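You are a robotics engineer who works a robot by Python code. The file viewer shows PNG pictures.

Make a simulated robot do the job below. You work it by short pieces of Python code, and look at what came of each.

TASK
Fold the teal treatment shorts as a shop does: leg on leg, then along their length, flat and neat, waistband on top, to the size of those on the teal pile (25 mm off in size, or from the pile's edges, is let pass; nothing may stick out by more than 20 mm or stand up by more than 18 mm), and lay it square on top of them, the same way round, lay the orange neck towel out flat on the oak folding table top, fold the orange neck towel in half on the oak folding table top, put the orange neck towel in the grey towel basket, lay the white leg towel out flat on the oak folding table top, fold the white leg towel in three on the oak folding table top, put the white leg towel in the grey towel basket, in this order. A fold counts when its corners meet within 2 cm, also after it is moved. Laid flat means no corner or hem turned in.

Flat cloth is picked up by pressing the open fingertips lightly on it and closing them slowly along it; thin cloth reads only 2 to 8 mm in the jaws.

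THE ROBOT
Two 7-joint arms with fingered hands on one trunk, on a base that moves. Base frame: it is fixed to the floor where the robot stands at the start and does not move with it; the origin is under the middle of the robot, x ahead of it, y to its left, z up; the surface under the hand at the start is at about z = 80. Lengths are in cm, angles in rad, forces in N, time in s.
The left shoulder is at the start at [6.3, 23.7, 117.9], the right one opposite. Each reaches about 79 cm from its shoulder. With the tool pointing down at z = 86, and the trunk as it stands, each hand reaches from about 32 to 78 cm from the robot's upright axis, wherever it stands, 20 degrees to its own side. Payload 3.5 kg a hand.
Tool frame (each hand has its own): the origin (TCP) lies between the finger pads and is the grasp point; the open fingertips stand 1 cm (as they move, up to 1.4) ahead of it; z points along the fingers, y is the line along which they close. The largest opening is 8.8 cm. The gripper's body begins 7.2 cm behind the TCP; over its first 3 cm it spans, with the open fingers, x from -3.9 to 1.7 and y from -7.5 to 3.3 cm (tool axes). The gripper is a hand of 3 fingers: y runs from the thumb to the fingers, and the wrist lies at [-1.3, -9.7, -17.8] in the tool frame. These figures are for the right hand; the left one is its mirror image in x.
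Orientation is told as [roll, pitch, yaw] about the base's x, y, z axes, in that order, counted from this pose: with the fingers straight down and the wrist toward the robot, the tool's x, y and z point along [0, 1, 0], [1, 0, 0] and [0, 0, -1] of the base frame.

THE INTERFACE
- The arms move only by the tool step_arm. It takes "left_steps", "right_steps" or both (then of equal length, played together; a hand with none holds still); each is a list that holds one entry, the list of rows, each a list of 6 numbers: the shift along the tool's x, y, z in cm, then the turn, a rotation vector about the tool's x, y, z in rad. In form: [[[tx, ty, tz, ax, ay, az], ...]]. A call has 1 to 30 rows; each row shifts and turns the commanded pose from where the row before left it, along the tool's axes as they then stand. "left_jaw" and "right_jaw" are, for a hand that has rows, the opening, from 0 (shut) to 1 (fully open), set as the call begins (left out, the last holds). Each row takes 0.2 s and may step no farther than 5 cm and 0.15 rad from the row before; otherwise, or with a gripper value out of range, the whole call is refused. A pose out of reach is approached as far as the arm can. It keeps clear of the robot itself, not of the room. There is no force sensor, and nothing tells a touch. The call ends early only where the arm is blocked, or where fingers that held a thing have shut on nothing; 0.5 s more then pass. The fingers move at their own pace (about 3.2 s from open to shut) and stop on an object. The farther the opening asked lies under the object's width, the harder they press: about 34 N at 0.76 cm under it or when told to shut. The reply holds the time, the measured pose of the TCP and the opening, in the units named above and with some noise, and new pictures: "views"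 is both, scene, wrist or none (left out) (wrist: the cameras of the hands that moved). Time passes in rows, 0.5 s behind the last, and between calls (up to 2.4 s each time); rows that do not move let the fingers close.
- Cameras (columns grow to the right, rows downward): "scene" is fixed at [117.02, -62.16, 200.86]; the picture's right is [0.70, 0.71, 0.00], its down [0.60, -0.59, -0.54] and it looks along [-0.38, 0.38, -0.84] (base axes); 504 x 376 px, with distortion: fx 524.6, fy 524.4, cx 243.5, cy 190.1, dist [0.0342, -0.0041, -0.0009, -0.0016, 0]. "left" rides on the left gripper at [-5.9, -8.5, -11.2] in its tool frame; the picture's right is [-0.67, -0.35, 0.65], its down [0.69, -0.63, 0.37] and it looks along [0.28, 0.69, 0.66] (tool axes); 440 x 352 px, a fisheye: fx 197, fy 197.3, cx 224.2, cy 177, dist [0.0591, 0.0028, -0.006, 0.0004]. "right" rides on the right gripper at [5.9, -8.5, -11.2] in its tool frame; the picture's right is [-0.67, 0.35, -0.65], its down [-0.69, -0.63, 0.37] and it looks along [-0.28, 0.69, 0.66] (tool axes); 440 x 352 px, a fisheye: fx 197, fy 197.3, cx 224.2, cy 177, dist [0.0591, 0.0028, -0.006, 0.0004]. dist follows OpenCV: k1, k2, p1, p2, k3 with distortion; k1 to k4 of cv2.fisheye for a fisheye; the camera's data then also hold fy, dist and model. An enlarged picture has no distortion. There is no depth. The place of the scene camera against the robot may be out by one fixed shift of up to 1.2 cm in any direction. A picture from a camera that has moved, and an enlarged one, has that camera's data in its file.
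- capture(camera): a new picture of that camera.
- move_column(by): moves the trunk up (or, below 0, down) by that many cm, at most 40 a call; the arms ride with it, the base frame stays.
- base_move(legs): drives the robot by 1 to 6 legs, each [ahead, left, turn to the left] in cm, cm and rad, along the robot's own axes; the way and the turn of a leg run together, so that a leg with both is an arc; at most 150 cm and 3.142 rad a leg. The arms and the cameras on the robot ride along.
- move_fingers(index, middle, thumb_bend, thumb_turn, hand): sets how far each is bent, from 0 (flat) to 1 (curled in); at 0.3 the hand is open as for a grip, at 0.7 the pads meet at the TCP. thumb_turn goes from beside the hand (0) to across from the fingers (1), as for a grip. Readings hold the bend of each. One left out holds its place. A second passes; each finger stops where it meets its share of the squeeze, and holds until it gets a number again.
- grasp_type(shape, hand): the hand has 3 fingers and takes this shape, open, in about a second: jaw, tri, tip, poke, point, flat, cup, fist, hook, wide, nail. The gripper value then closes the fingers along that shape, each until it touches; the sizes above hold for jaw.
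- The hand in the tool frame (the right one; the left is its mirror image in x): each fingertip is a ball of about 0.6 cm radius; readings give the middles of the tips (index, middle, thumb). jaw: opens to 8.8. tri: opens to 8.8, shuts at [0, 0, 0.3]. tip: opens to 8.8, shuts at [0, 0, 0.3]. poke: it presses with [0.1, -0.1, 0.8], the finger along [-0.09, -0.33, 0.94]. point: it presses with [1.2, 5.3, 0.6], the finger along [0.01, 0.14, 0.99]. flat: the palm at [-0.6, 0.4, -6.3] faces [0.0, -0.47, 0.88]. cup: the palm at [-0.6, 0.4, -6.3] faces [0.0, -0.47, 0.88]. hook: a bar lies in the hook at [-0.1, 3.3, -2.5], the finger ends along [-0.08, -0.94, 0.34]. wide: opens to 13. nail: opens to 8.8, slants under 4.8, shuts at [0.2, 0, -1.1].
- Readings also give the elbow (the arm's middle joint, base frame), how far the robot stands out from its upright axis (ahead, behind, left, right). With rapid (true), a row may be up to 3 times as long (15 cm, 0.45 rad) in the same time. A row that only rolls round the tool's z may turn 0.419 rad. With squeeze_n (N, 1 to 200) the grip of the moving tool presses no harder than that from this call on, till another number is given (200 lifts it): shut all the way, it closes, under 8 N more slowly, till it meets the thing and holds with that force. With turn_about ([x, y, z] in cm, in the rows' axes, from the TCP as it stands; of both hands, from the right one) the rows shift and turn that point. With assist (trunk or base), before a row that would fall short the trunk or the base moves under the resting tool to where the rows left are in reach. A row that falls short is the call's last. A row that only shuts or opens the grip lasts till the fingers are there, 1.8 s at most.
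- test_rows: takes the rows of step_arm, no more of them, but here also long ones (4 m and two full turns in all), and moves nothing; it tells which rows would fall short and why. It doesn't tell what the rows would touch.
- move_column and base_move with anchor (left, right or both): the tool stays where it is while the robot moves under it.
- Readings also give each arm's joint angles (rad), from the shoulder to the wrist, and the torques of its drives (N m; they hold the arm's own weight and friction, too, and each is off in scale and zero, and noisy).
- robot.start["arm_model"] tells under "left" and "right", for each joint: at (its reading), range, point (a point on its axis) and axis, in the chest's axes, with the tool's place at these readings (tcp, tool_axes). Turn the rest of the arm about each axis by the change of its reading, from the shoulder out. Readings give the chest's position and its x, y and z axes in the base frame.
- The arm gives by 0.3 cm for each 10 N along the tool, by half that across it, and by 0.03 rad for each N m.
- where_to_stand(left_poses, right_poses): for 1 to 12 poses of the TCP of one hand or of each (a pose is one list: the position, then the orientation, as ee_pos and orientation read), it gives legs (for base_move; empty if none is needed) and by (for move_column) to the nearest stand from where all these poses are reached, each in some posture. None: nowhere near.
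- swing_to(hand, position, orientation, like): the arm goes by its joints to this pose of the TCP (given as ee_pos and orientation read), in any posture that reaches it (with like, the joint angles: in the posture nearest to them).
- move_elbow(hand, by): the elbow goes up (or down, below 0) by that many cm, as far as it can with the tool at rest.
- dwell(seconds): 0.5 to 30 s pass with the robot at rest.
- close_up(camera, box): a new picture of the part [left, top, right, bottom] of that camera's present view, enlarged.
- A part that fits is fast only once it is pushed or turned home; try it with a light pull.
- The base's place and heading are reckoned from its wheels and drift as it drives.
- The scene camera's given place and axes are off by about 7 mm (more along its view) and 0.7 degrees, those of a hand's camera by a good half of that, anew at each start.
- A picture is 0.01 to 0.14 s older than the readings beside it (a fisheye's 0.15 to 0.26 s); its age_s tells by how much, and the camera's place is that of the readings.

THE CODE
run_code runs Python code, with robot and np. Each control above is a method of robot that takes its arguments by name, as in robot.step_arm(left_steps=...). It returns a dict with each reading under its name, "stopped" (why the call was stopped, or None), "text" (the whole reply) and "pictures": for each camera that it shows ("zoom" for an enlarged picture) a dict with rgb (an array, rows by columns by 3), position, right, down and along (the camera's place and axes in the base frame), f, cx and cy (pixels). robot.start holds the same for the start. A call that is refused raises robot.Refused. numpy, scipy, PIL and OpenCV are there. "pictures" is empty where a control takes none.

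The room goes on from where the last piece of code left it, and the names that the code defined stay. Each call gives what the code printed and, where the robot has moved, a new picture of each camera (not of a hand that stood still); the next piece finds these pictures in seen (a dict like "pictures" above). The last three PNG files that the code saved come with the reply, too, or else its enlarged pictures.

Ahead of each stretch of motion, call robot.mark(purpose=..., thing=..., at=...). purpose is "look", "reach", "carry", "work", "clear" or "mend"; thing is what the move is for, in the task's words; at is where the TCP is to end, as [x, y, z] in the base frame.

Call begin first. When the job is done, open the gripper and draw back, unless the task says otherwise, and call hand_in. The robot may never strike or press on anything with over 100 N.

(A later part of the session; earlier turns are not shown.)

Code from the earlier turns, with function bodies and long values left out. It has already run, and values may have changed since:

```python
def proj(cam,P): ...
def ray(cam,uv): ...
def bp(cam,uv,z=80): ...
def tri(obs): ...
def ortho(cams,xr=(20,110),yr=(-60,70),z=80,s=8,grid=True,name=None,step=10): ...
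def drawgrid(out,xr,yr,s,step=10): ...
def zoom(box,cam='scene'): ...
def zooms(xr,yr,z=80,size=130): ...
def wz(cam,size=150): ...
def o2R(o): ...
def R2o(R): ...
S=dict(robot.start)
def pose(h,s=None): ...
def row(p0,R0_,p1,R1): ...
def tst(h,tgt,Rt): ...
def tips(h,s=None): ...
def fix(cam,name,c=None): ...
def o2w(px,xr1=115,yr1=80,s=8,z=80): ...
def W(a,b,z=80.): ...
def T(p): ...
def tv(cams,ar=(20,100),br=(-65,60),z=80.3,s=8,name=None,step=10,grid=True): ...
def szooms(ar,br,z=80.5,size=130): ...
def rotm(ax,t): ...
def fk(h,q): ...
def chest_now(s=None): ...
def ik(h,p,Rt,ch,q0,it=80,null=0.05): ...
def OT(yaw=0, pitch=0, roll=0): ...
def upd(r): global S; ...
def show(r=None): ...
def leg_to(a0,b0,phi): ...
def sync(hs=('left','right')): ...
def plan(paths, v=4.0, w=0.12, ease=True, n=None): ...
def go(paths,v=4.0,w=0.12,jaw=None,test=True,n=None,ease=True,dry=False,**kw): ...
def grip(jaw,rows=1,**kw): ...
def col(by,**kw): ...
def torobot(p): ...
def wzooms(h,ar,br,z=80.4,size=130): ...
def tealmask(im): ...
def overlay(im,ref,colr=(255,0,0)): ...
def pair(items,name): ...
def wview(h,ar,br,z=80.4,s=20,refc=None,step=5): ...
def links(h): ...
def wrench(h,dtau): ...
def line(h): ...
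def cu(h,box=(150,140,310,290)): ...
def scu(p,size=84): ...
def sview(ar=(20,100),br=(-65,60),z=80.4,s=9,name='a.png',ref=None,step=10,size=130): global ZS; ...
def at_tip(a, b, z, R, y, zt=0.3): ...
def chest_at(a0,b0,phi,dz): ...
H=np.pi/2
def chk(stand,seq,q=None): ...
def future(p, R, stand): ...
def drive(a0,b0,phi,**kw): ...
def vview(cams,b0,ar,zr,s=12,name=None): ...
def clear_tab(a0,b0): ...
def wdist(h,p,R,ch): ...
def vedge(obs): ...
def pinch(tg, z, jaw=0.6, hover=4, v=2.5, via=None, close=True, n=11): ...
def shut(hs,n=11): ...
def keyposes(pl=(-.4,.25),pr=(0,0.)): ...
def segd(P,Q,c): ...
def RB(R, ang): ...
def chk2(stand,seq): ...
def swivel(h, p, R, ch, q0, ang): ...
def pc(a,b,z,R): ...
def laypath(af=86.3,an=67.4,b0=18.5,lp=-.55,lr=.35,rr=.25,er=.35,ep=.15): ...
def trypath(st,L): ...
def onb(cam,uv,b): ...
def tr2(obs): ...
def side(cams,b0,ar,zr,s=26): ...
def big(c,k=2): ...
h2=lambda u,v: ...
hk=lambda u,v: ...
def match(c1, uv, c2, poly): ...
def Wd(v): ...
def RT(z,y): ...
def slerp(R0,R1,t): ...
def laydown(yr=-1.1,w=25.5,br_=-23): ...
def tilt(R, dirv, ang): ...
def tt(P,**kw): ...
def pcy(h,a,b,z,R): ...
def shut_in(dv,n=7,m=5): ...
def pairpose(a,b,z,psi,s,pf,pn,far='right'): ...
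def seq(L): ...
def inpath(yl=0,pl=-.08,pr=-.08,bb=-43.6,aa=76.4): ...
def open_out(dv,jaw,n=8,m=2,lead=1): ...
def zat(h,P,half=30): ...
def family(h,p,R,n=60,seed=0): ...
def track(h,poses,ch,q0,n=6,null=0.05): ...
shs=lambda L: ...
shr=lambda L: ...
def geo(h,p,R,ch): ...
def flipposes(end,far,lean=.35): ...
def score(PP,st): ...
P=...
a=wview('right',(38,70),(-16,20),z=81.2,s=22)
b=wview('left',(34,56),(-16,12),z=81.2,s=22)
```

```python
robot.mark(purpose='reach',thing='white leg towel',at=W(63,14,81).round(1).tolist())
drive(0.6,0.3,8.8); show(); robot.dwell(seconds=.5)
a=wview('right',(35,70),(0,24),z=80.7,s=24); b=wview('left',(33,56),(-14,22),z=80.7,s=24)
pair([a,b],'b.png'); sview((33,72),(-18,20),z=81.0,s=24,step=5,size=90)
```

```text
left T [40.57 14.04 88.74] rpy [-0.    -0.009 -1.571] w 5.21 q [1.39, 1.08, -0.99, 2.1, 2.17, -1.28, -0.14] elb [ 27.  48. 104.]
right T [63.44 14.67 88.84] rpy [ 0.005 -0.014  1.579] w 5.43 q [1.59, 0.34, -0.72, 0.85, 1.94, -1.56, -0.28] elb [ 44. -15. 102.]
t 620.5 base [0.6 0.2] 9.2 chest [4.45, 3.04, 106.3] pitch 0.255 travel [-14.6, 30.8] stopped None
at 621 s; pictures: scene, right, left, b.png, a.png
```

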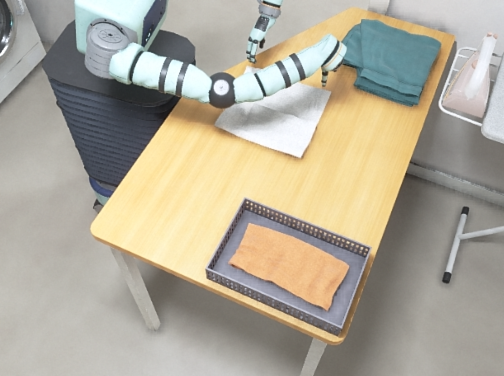

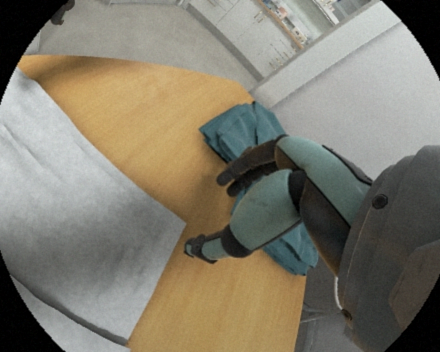

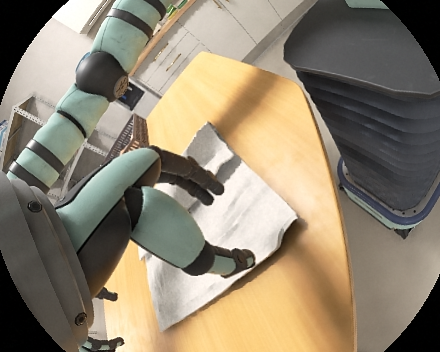

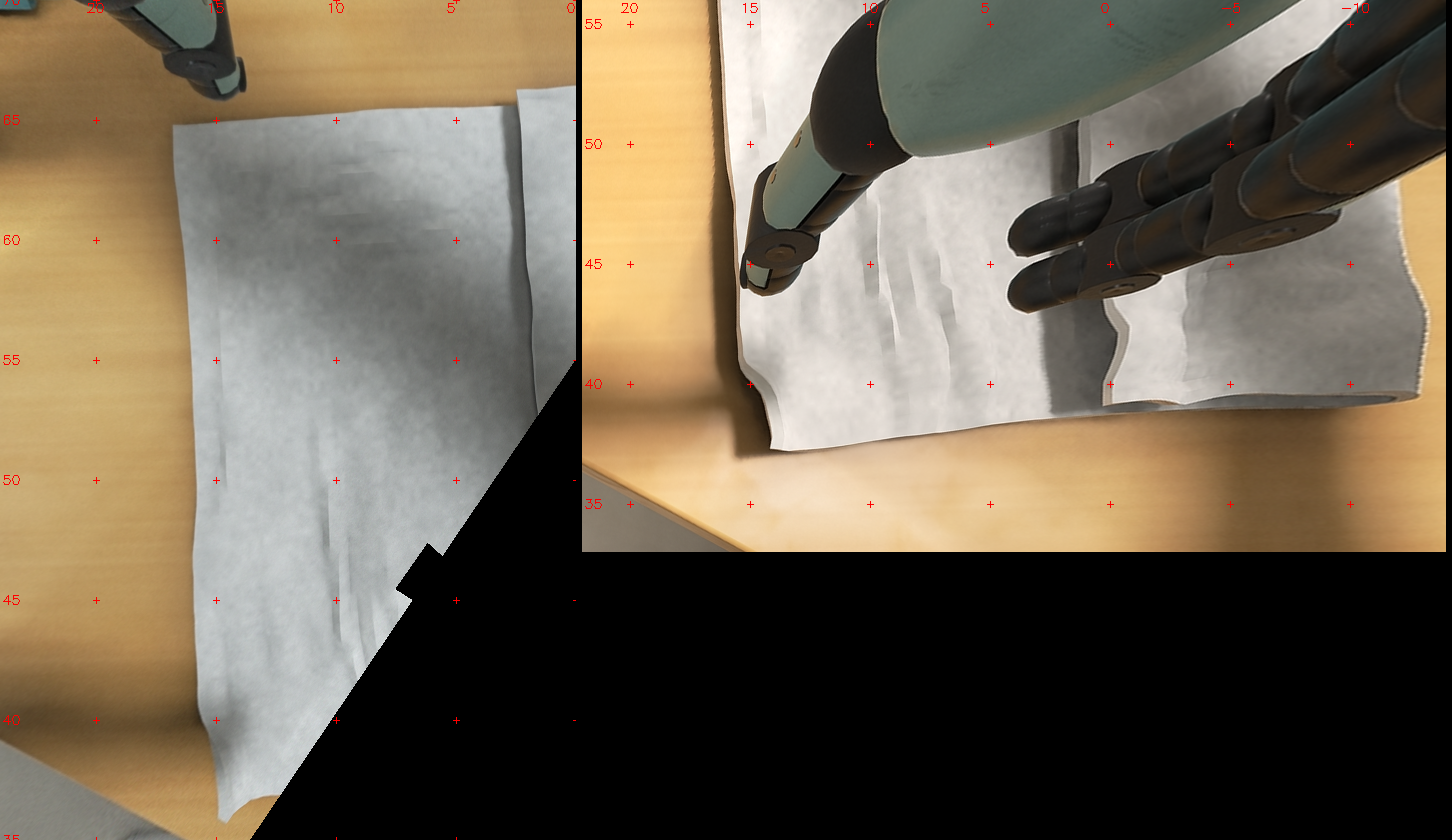

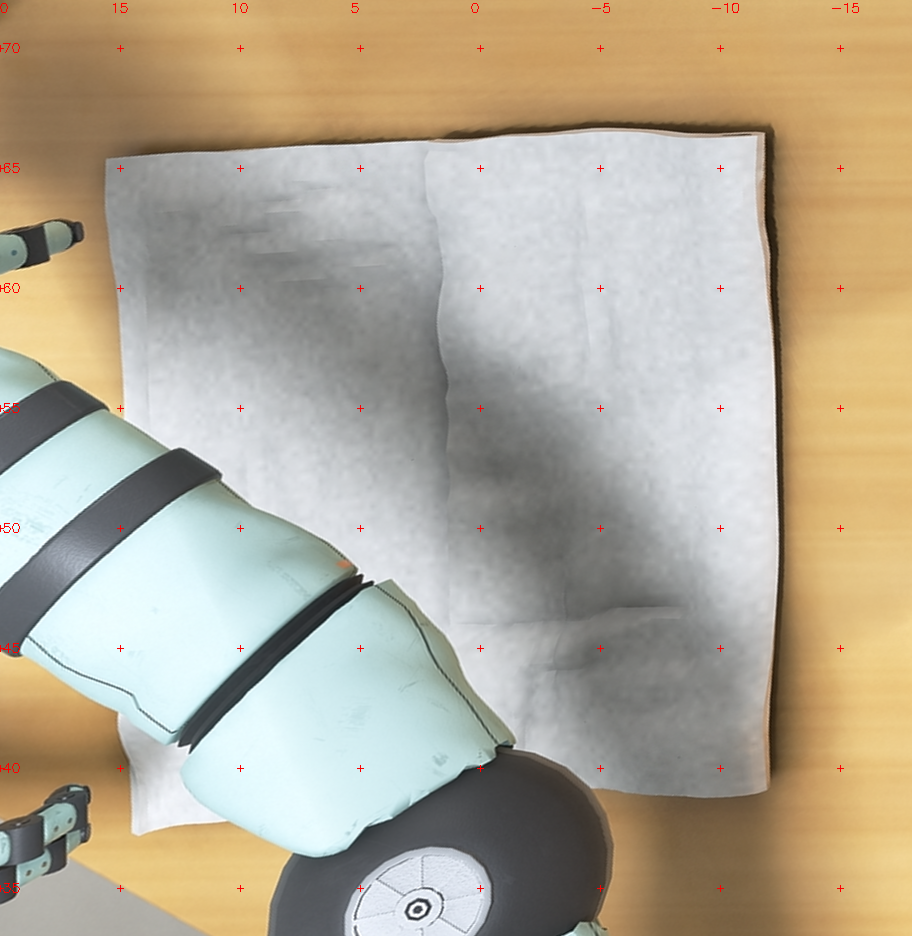

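```python
Rr=OT(H,0); Rl=OT(-H,-.04)
P={'right':[(W(62.5,14.35,84.5),Rr),(W(62.4,14.35,82.2),Rr)],'left':[(W(39.7,12.9,84.5),Rl),(W(39.6,12.8,82.2),Rl)]}
print(tt(P,v=1.5))
go(P,v=1.4,jaw={'right':.38,'left':.38})
go({'right':[(W(62.4,14.35,81.0),Rr)],'left':[(W(39.6,12.8,80.95),Rl)]},v=.6,test=False)
for h in ('right','left'): print(line(h),S[h+'_fingertips'])
pair([big(zoom((160,150,290,280),'right'),1.5),big(zoom((150,150,280,280),'left'),1.5)],'b.png')
```

```text
[]
r z 81.21 dz 0.21 a 62.31 b 14.23 tq [14.88, 3.01, 3.18, 1.83, 0.02, -0.1, 0.01] tipz [80.91 80.95 81.  ] [[0.53, 2.18, 0.32], [-0.94, 2.23, 0.28], [-0.04, -2.3, 0.19]]
l z 81.23 dz 0.28 a 39.56 b 12.70 tq [8.93, 3.72, 2.73, 0.98, -0.09, -0.44, 0.13] tipz [80.97 81.03 80.86] [[-0.44, 2.27, 0.33], [0.91, 2.21, 0.28], [0.15, -2.38, 0.29]]
at 624 s; pictures: scene, right, left, b.png
```

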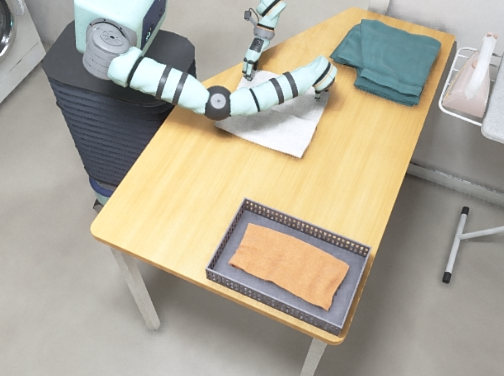

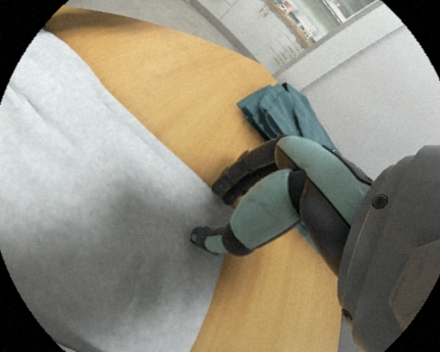

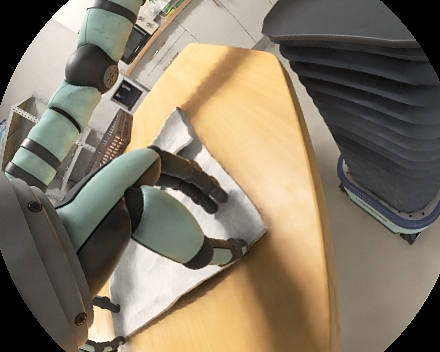

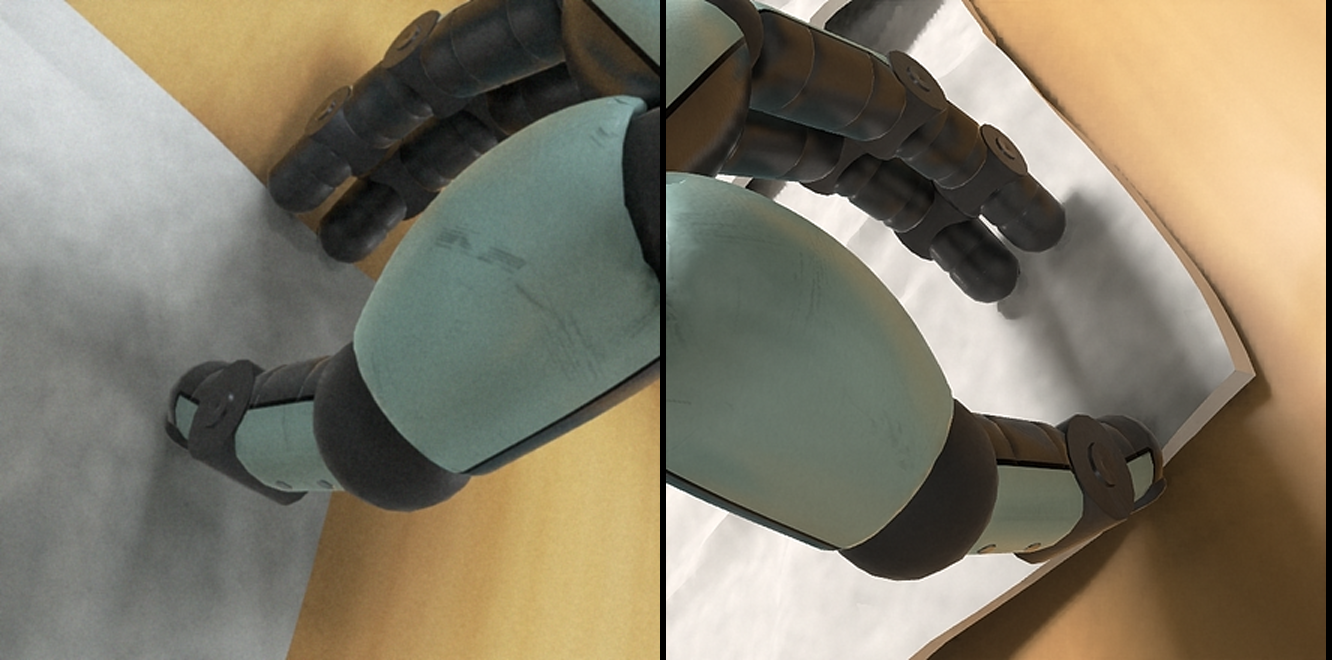

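```python
shut_in({'right':(0,-1.4,.04),'left':(0,-1.4,.04)},n=6,m=4)
robot.mark(purpose='work',thing='white leg towel',at=W(63.7,-5.7,83.3).round(1).tolist())
go({'right':[(W(62.5,12.6,84),Rr)],'left':[(W(39.7,11.3,84),Rl)]},v=1.0)
for h in ('right','left'): print(line(h),S[h+'_fingertips'])
pair([big(zoom((160,150,290,280),'right'),1.5),big(zoom((150,150,280,280),'left'),1.5)],'b.png')
```

```text
r z 81.43 dz 0.39 a 62.29 b 12.85 tq [12.92, 4.03, 2.57, 1.11, -0.24, -0.06, -0.08] tipz [81.02 80.89 81.04] 0.0 [[0.58, 0.44, 0.41], [-0.92, 0.28, 0.54], [0.03, -0.74, 0.38]]
l z 81.28 dz 0.29 a 39.58 b 11.23 tq [8.67, 4.06, 3.03, 0.77, -0.35, -0.41, 0.04] tipz [81.02 80.96 80.98] 0.0 [[-0.55, 0.21, 0.26], [0.91, 0.22, 0.33], [0.04, -1.06, 0.27]]
r z 84.11 dz 0.11 a 62.44 b 12.48 tq [17.2, 4.51, 4.71, 2.76, 0.17, 0.25, 0.0] tipz [83.7  83.57 83.72] [[0.58, 0.44, 0.41], [-0.92, 0.28, 0.54], [0.03, -0.74, 0.38]]
l z 84.05 dz 0.05 a 39.70 b 11.13 tq [10.63, 4.25, 5.6, 1.47, 0.12, 0.19, 0.09] tipz [83.8  83.73 83.74] [[-0.55, 0.21, 0.26], [0.91, 0.22, 0.33], [0.04, -1.06, 0.27]]
at 628 s; pictures: scene, right, left, b.png
```

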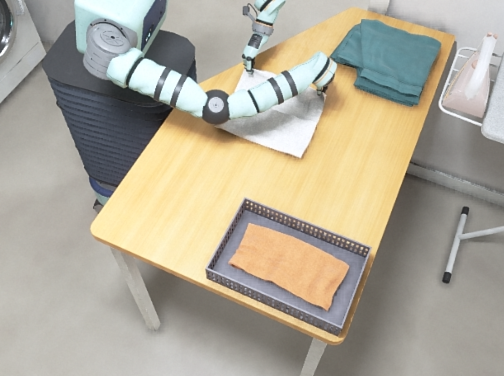

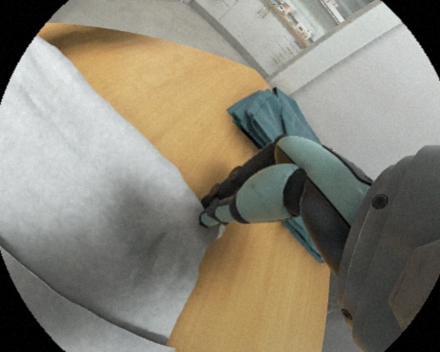

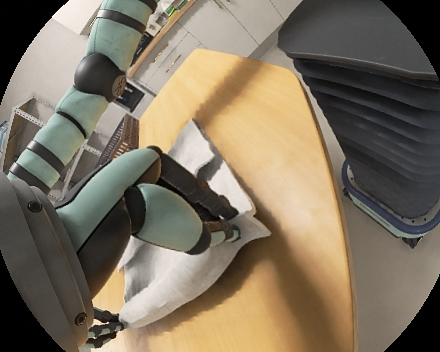

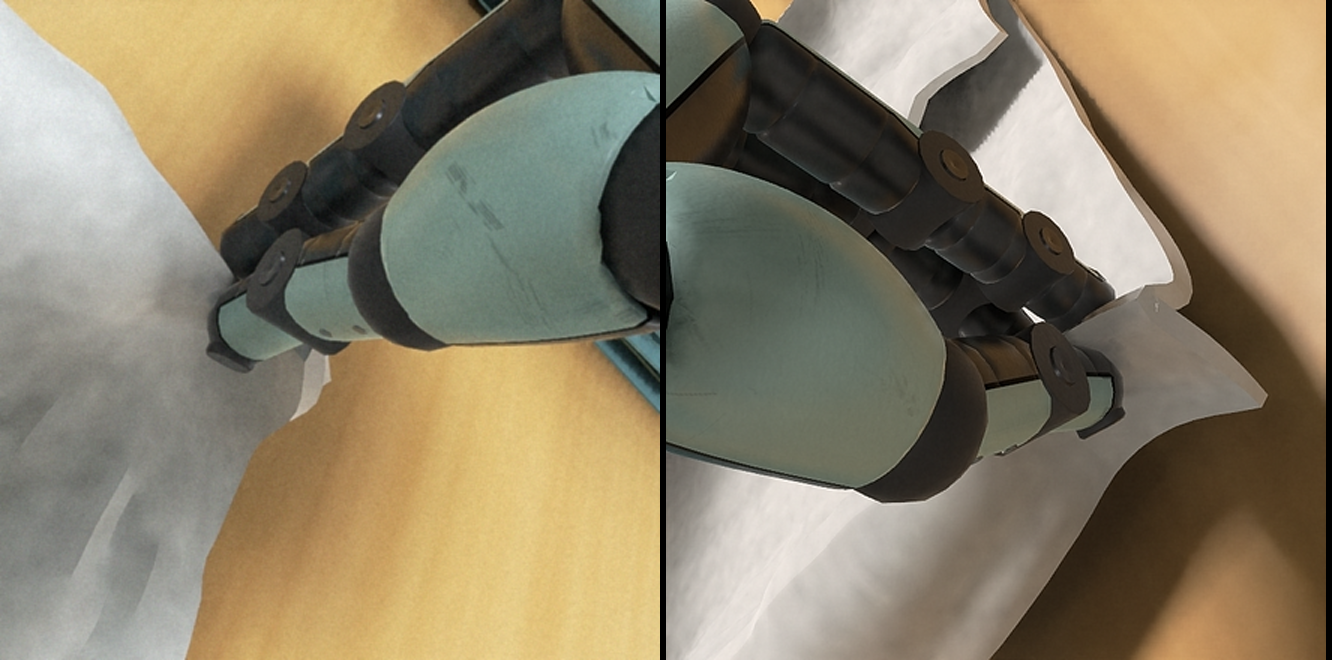

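```python
P={'right':[(W(62.75,9.6,87.6),OT(H,-.05)),(W(63.2,3.3,89.3),OT(H,-.14)),(W(63.6,-3,86.9),OT(H,-.24)),(W(63.8,-5.6,83.6),OT(H,-.3))],
   'left':[(W(40.0,8.7,87.6),OT(-H,0)),(W(40.5,2.9,89.3),OT(-H,.04)),(W(40.9,-2.9,86.9),OT(-H,.08)),(W(41.1,-5.3,83.6),OT(-H,.1))]}
print(tt(P,v=2))
go(P,v=2); show(); robot.dwell(seconds=.5)
a=wview('right',(38,70),(-16,8),z=81.2,s=24); b=wview('left',(34,58),(-16,8),z=81.2,s=24)
pair([a,b],'b.png'); sview((33,72),(-18,10),z=81.2,s=24,step=5,size=90)
pair([big(zat('left',W(39,-4,81.5),50),1.7),big(zoom([285,110,335,165]),1.7)],'c.png')
```

```text
[]
left T [41.09 -5.33 83.64] rpy [ 0.003  0.101 -1.576] w 0.0 q [1.62, 0.44, -1.25, 1.77, 1.81, -1.24, 0.24] elb [ 37.  31. 102.]
right T [63.74 -5.68 83.61] rpy [ 0.002 -0.297  1.572] w 0.0 q [1.06, 0.75, -0.41, 1.25, 2.19, -1.57, -0.58] elb [ 39. -32.  93.]
t 631.5 base [0.6 0.2] 9.1 chest [4.56, 2.74, 106.3] pitch 0.254 travel [-14.6, 30.8] stopped None
at 632 s; pictures: scene, right, left, b.png, a.png, c.png
```

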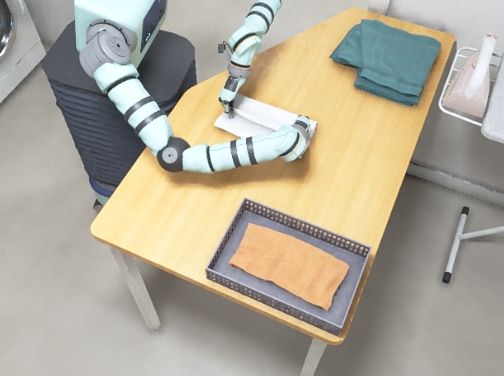

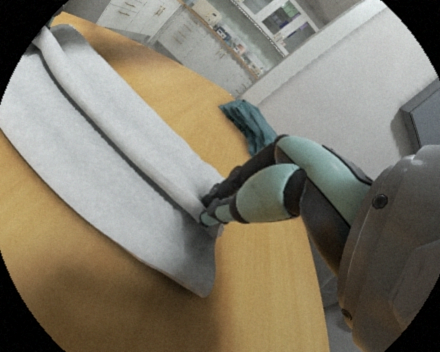

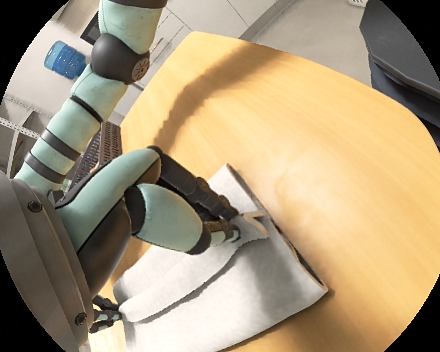

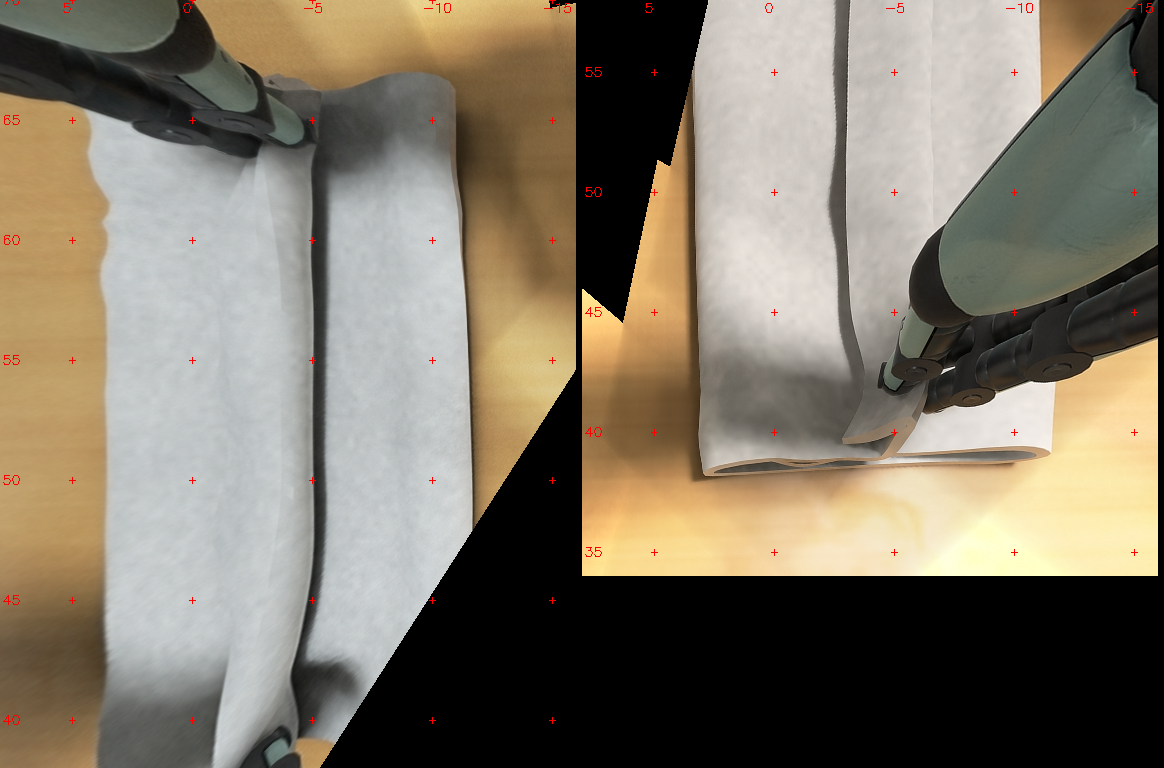

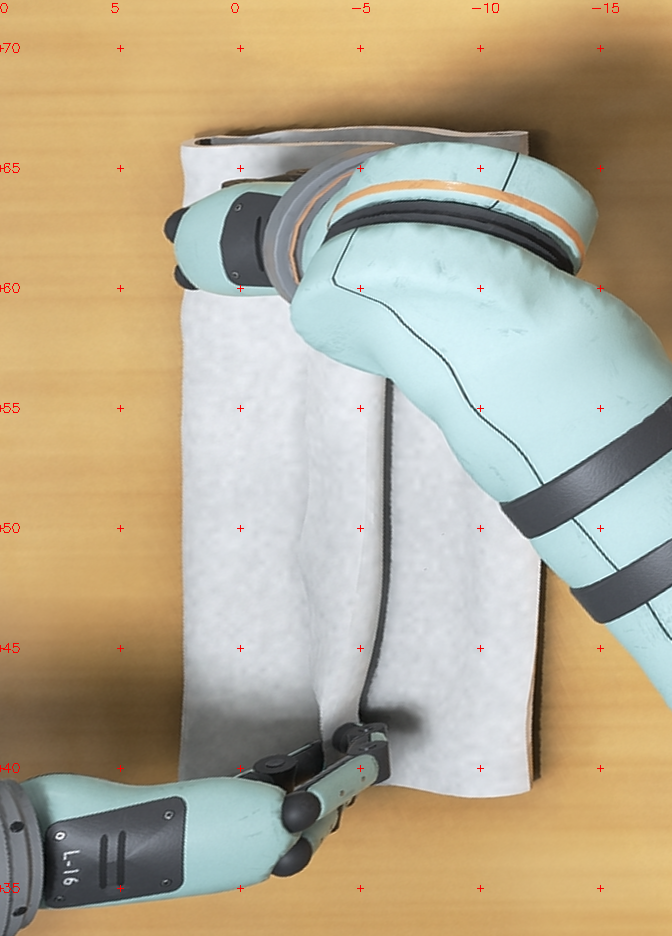

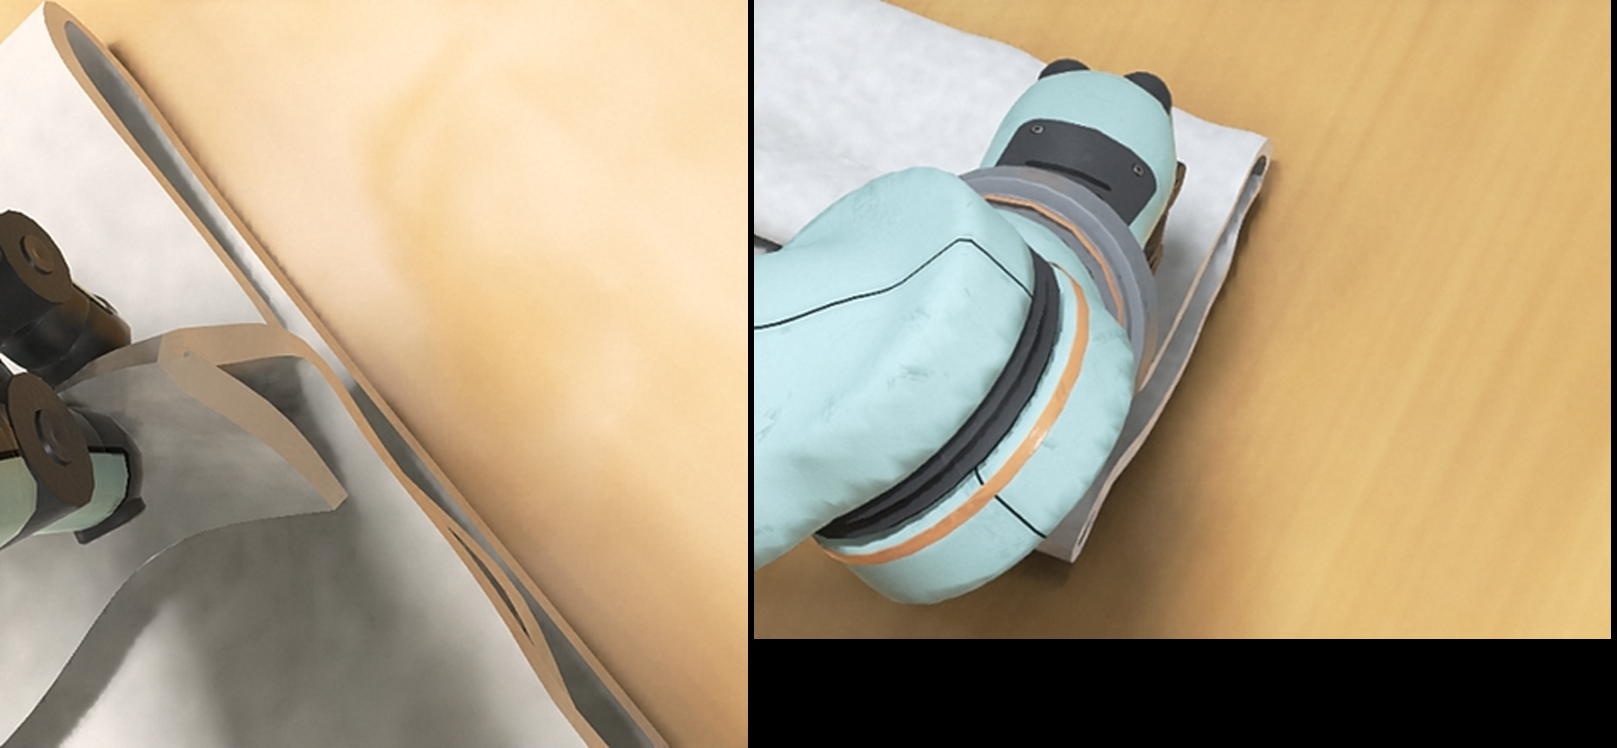

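```python
go({'right':[(W(63.9,-5.9,83.3),OT(H,-.3))],'left':[(W(41.05,-5.65,83.3),OT(-H,.1))]},v=.6,test=False)
robot.mark(purpose='clear',thing='white leg towel',at=W(63.6,-7.8,90).round(1).tolist())
open_out({'right':(0,0,1.9),'left':(0,0,1.6)},.6,n=8,m=2,lead=2)
pair([big(zoom((100,60,320,280),'right'),1.5),big(zoom((120,130,340,350),'left'),1.5)],'b.png')
```

```text
r z 85.23 dz 0.03 a 63.94 b -6.00 tq [14.26, 7.84, 5.06, 3.1, 0.27, 0.29, 0.02] tipz [85.89 85.96 83.88] 5.47 [array([63.5, -2.8, 85.9]), array([64.9, -2.7, 86. ]), array([64. , -9.2, 83.9])]
l z 84.90 dz 0.00 a 41.10 b -5.72 tq [13.02, 2.46, 6.12, 1.16, -0.04, 0.14, 0.11] tipz [84.29 84.29 84.99] 5.17 [array([40.6, -9. , 84.3]), array([42. , -8.8, 84.3]), array([41.2, -2.3, 85. ])]
at 636 s; pictures: scene, right, left, b.png
```

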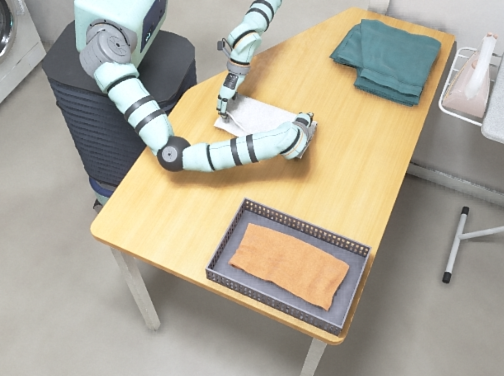

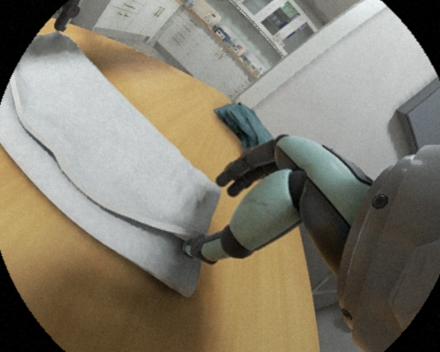

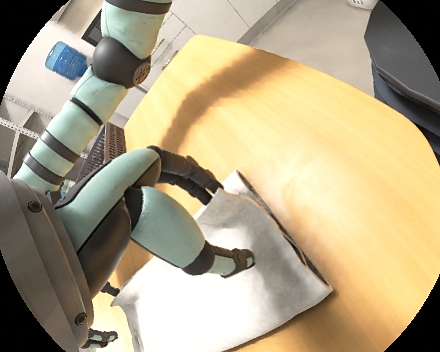

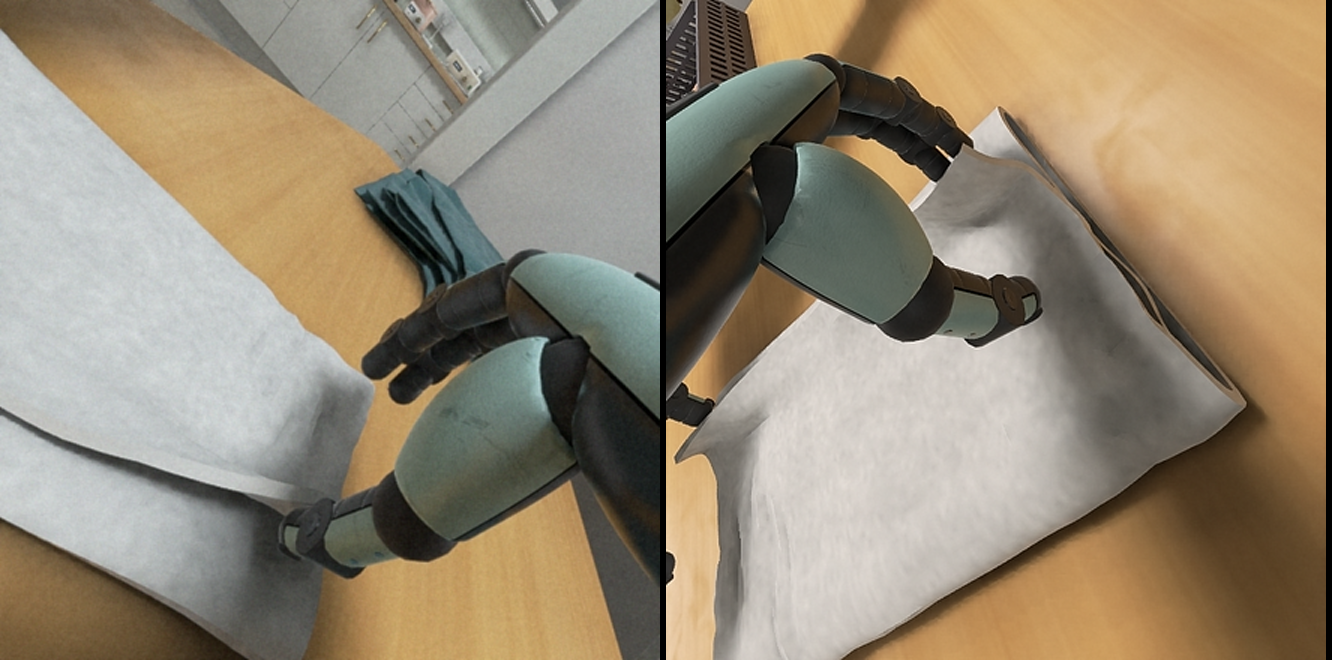

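```python
P={'right':[(W(63.9,-8.0,86.0),OT(H,-.25)),(W(64.3,-8.6,90),OT(H,-.1))],'left':[(W(41.1,-7.8,85.8),OT(-H,.0)),(W(40.3,-8.6,90),OT(-H,-.1))]}
print(tt(P,v=1.5))
go(P,v=1.5); show(); robot.dwell(seconds=1.0)
a=wview('right',(38,70),(-16,8),z=81.5,s=24); b=wview('left',(34,58),(-16,8),z=81.5,s=24)
pair([a,b],'b.png'); sview((33,72),(-18,10),z=81.5,s=24,step=5,size=90)
pair([big(zat('left',W(39,-4,81.5),55),1.7),big(zat('right',W(64,-8,81.5),45),1.7)],'c.png')
```

```text
[]
left T [40.25 -8.63 90.05] rpy [-0.002 -0.096 -1.568] w 5.17 q [1.64, 0.45, -1.13, 1.82, 1.82, -1.15, 0.26] elb [ 37.  31. 103.]
right T [64.28 -8.76 89.95] rpy [ 0.002 -0.101  1.57 ] w 5.47 q [1.24, 0.87, -0.5, 1.27, 2.26, -1.75, -0.36] elb [ 41. -34.  99.]
t 637.3 base [0.6 0.2] 9.1 chest [4.56, 2.73, 106.3] pitch 0.254 travel [-14.6, 30.8] stopped None
at 638 s; pictures: scene, right, left, b.png, a.png, c.png
```

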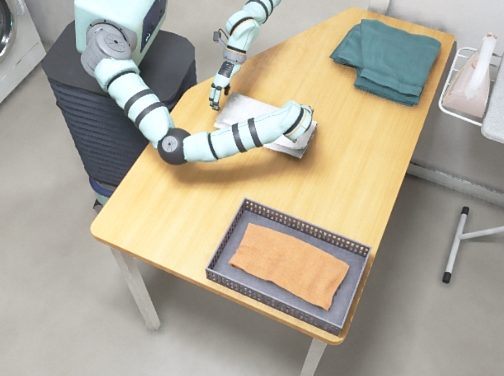

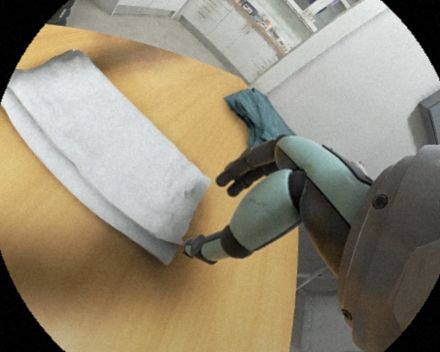

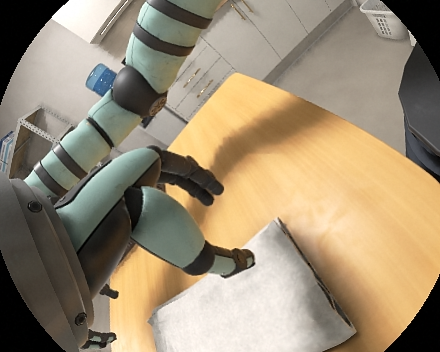

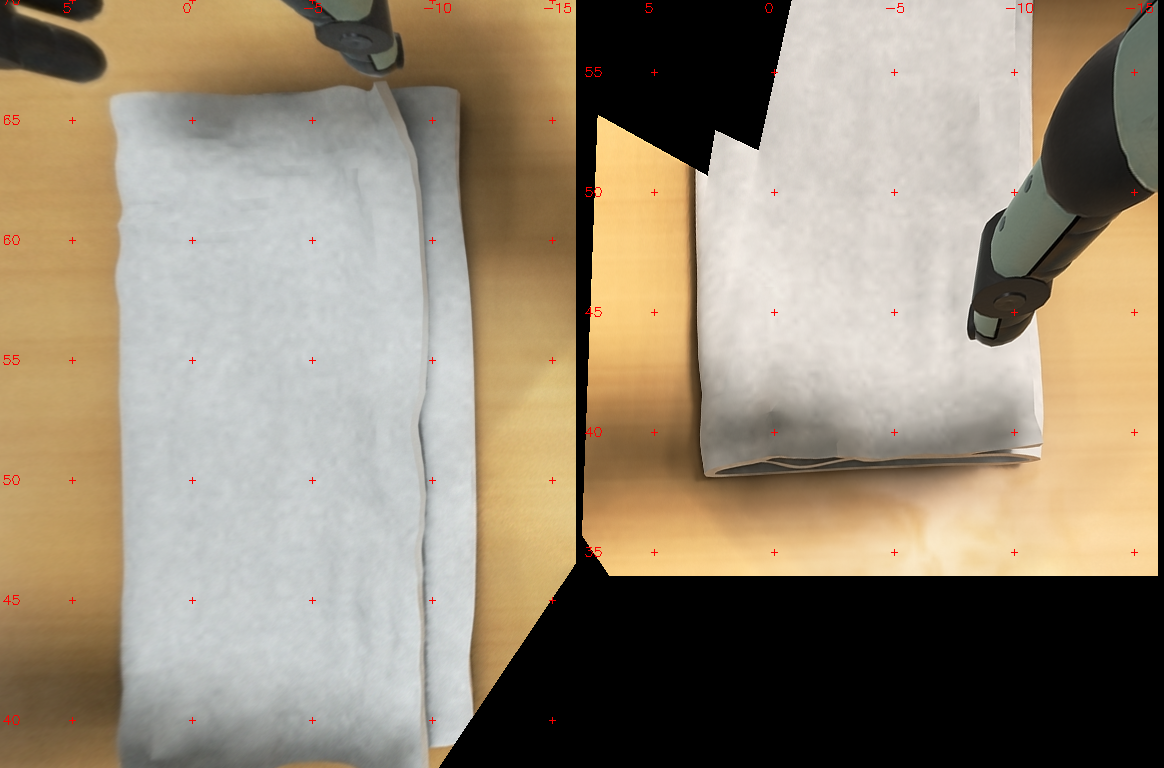

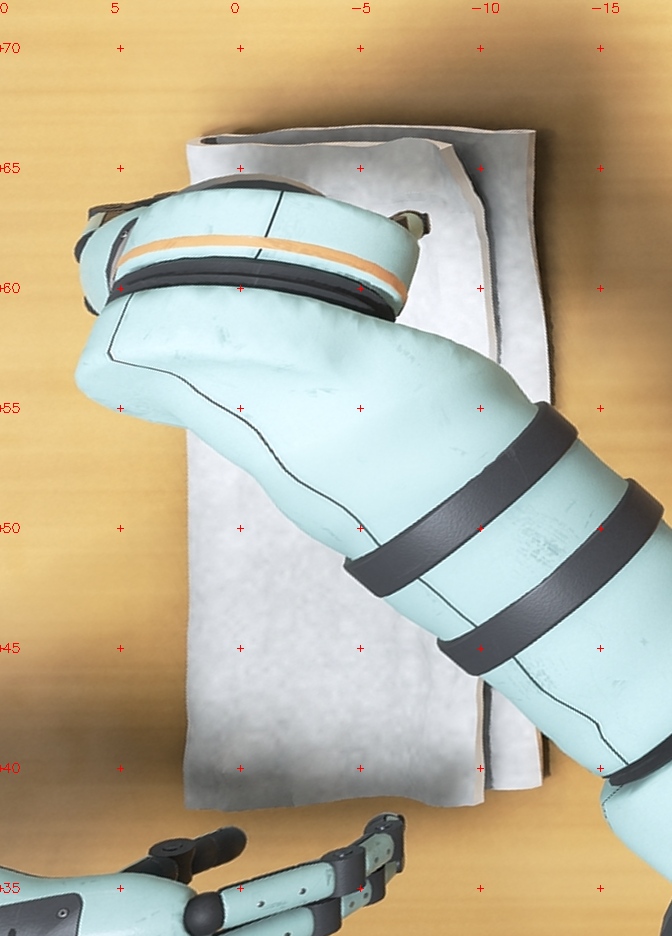

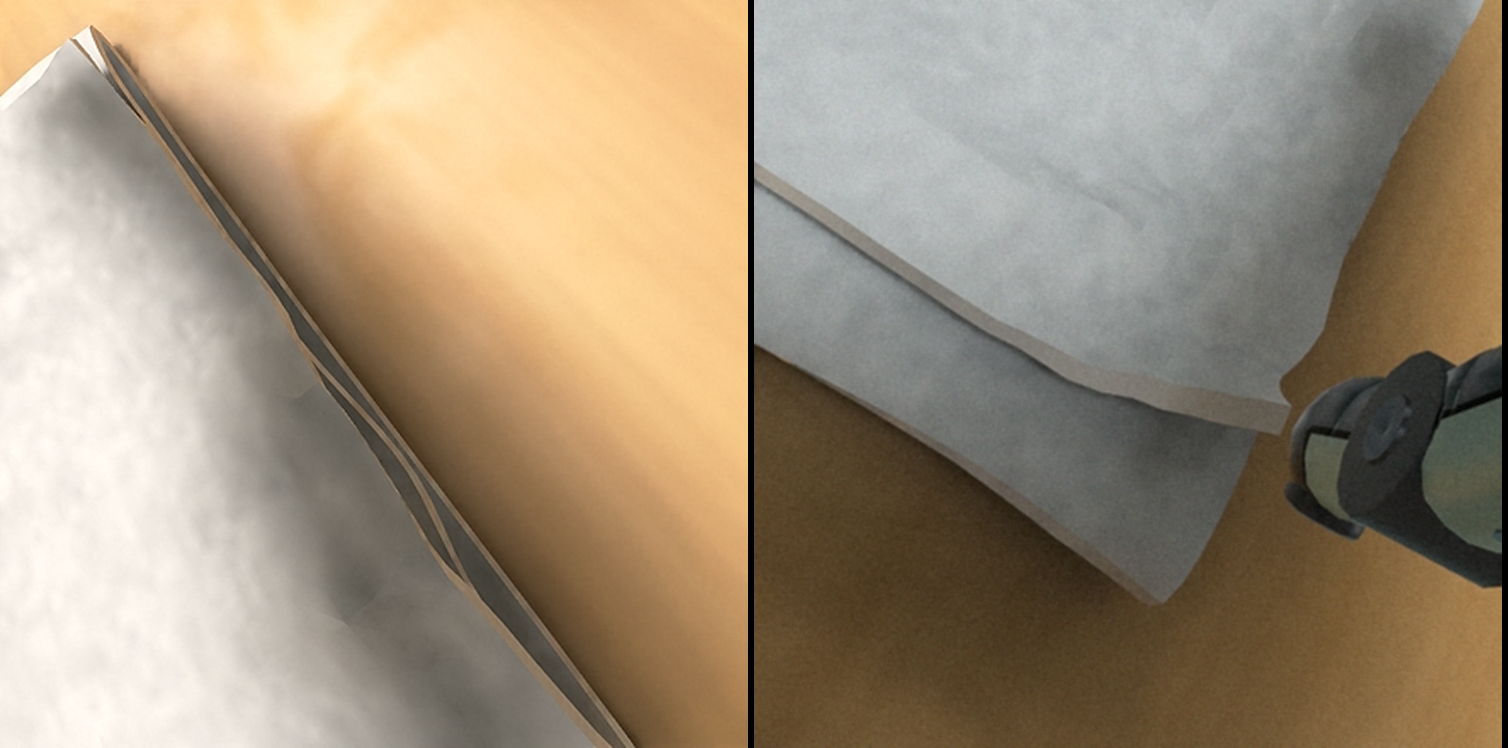

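```python
crf=zat('right',W(64,-7,81.5),40); csf=zoom([292,130,322,160]); clf=zat('left',W(65,-7,81.5),25)
pair([big(crf,1.6),big(csf,1.6),big(clf,1.6)],'a.png')
crn=zat('right',W(40,-8,81.5),25); csn=zoom([208,103,238,133]); cln=zat('left',W(39,-8,81.5),25)
pair([big(crn,1.6),big(csn,1.6),big(cln,1.6)],'b.png')
print([c['rgb'].shape for c in (crf,csf,clf,crn,csn,cln)])
```

```text
[(440, 440, 3), (376, 504, 3), (440, 440, 3), (440, 440, 3), (376, 504, 3), (440, 440, 3)]
at 638 s; pictures: none, as the robot has not moved
```

View /tmp/a.png

```text
The path /tmp/a.png does not exist. Please provide a valid path.
```

```python
import os; print(os.getcwd())
pair([big(crf,1.6),big(csf,1.6),big(clf,1.6)],'far.png'); pair([big(crn,1.6),big(csn,1.6),big(cln,1.6)],'near.png')
```

```text
/workdir/runs/start0
at 638 s; pictures: none, as the robot has not moved
```

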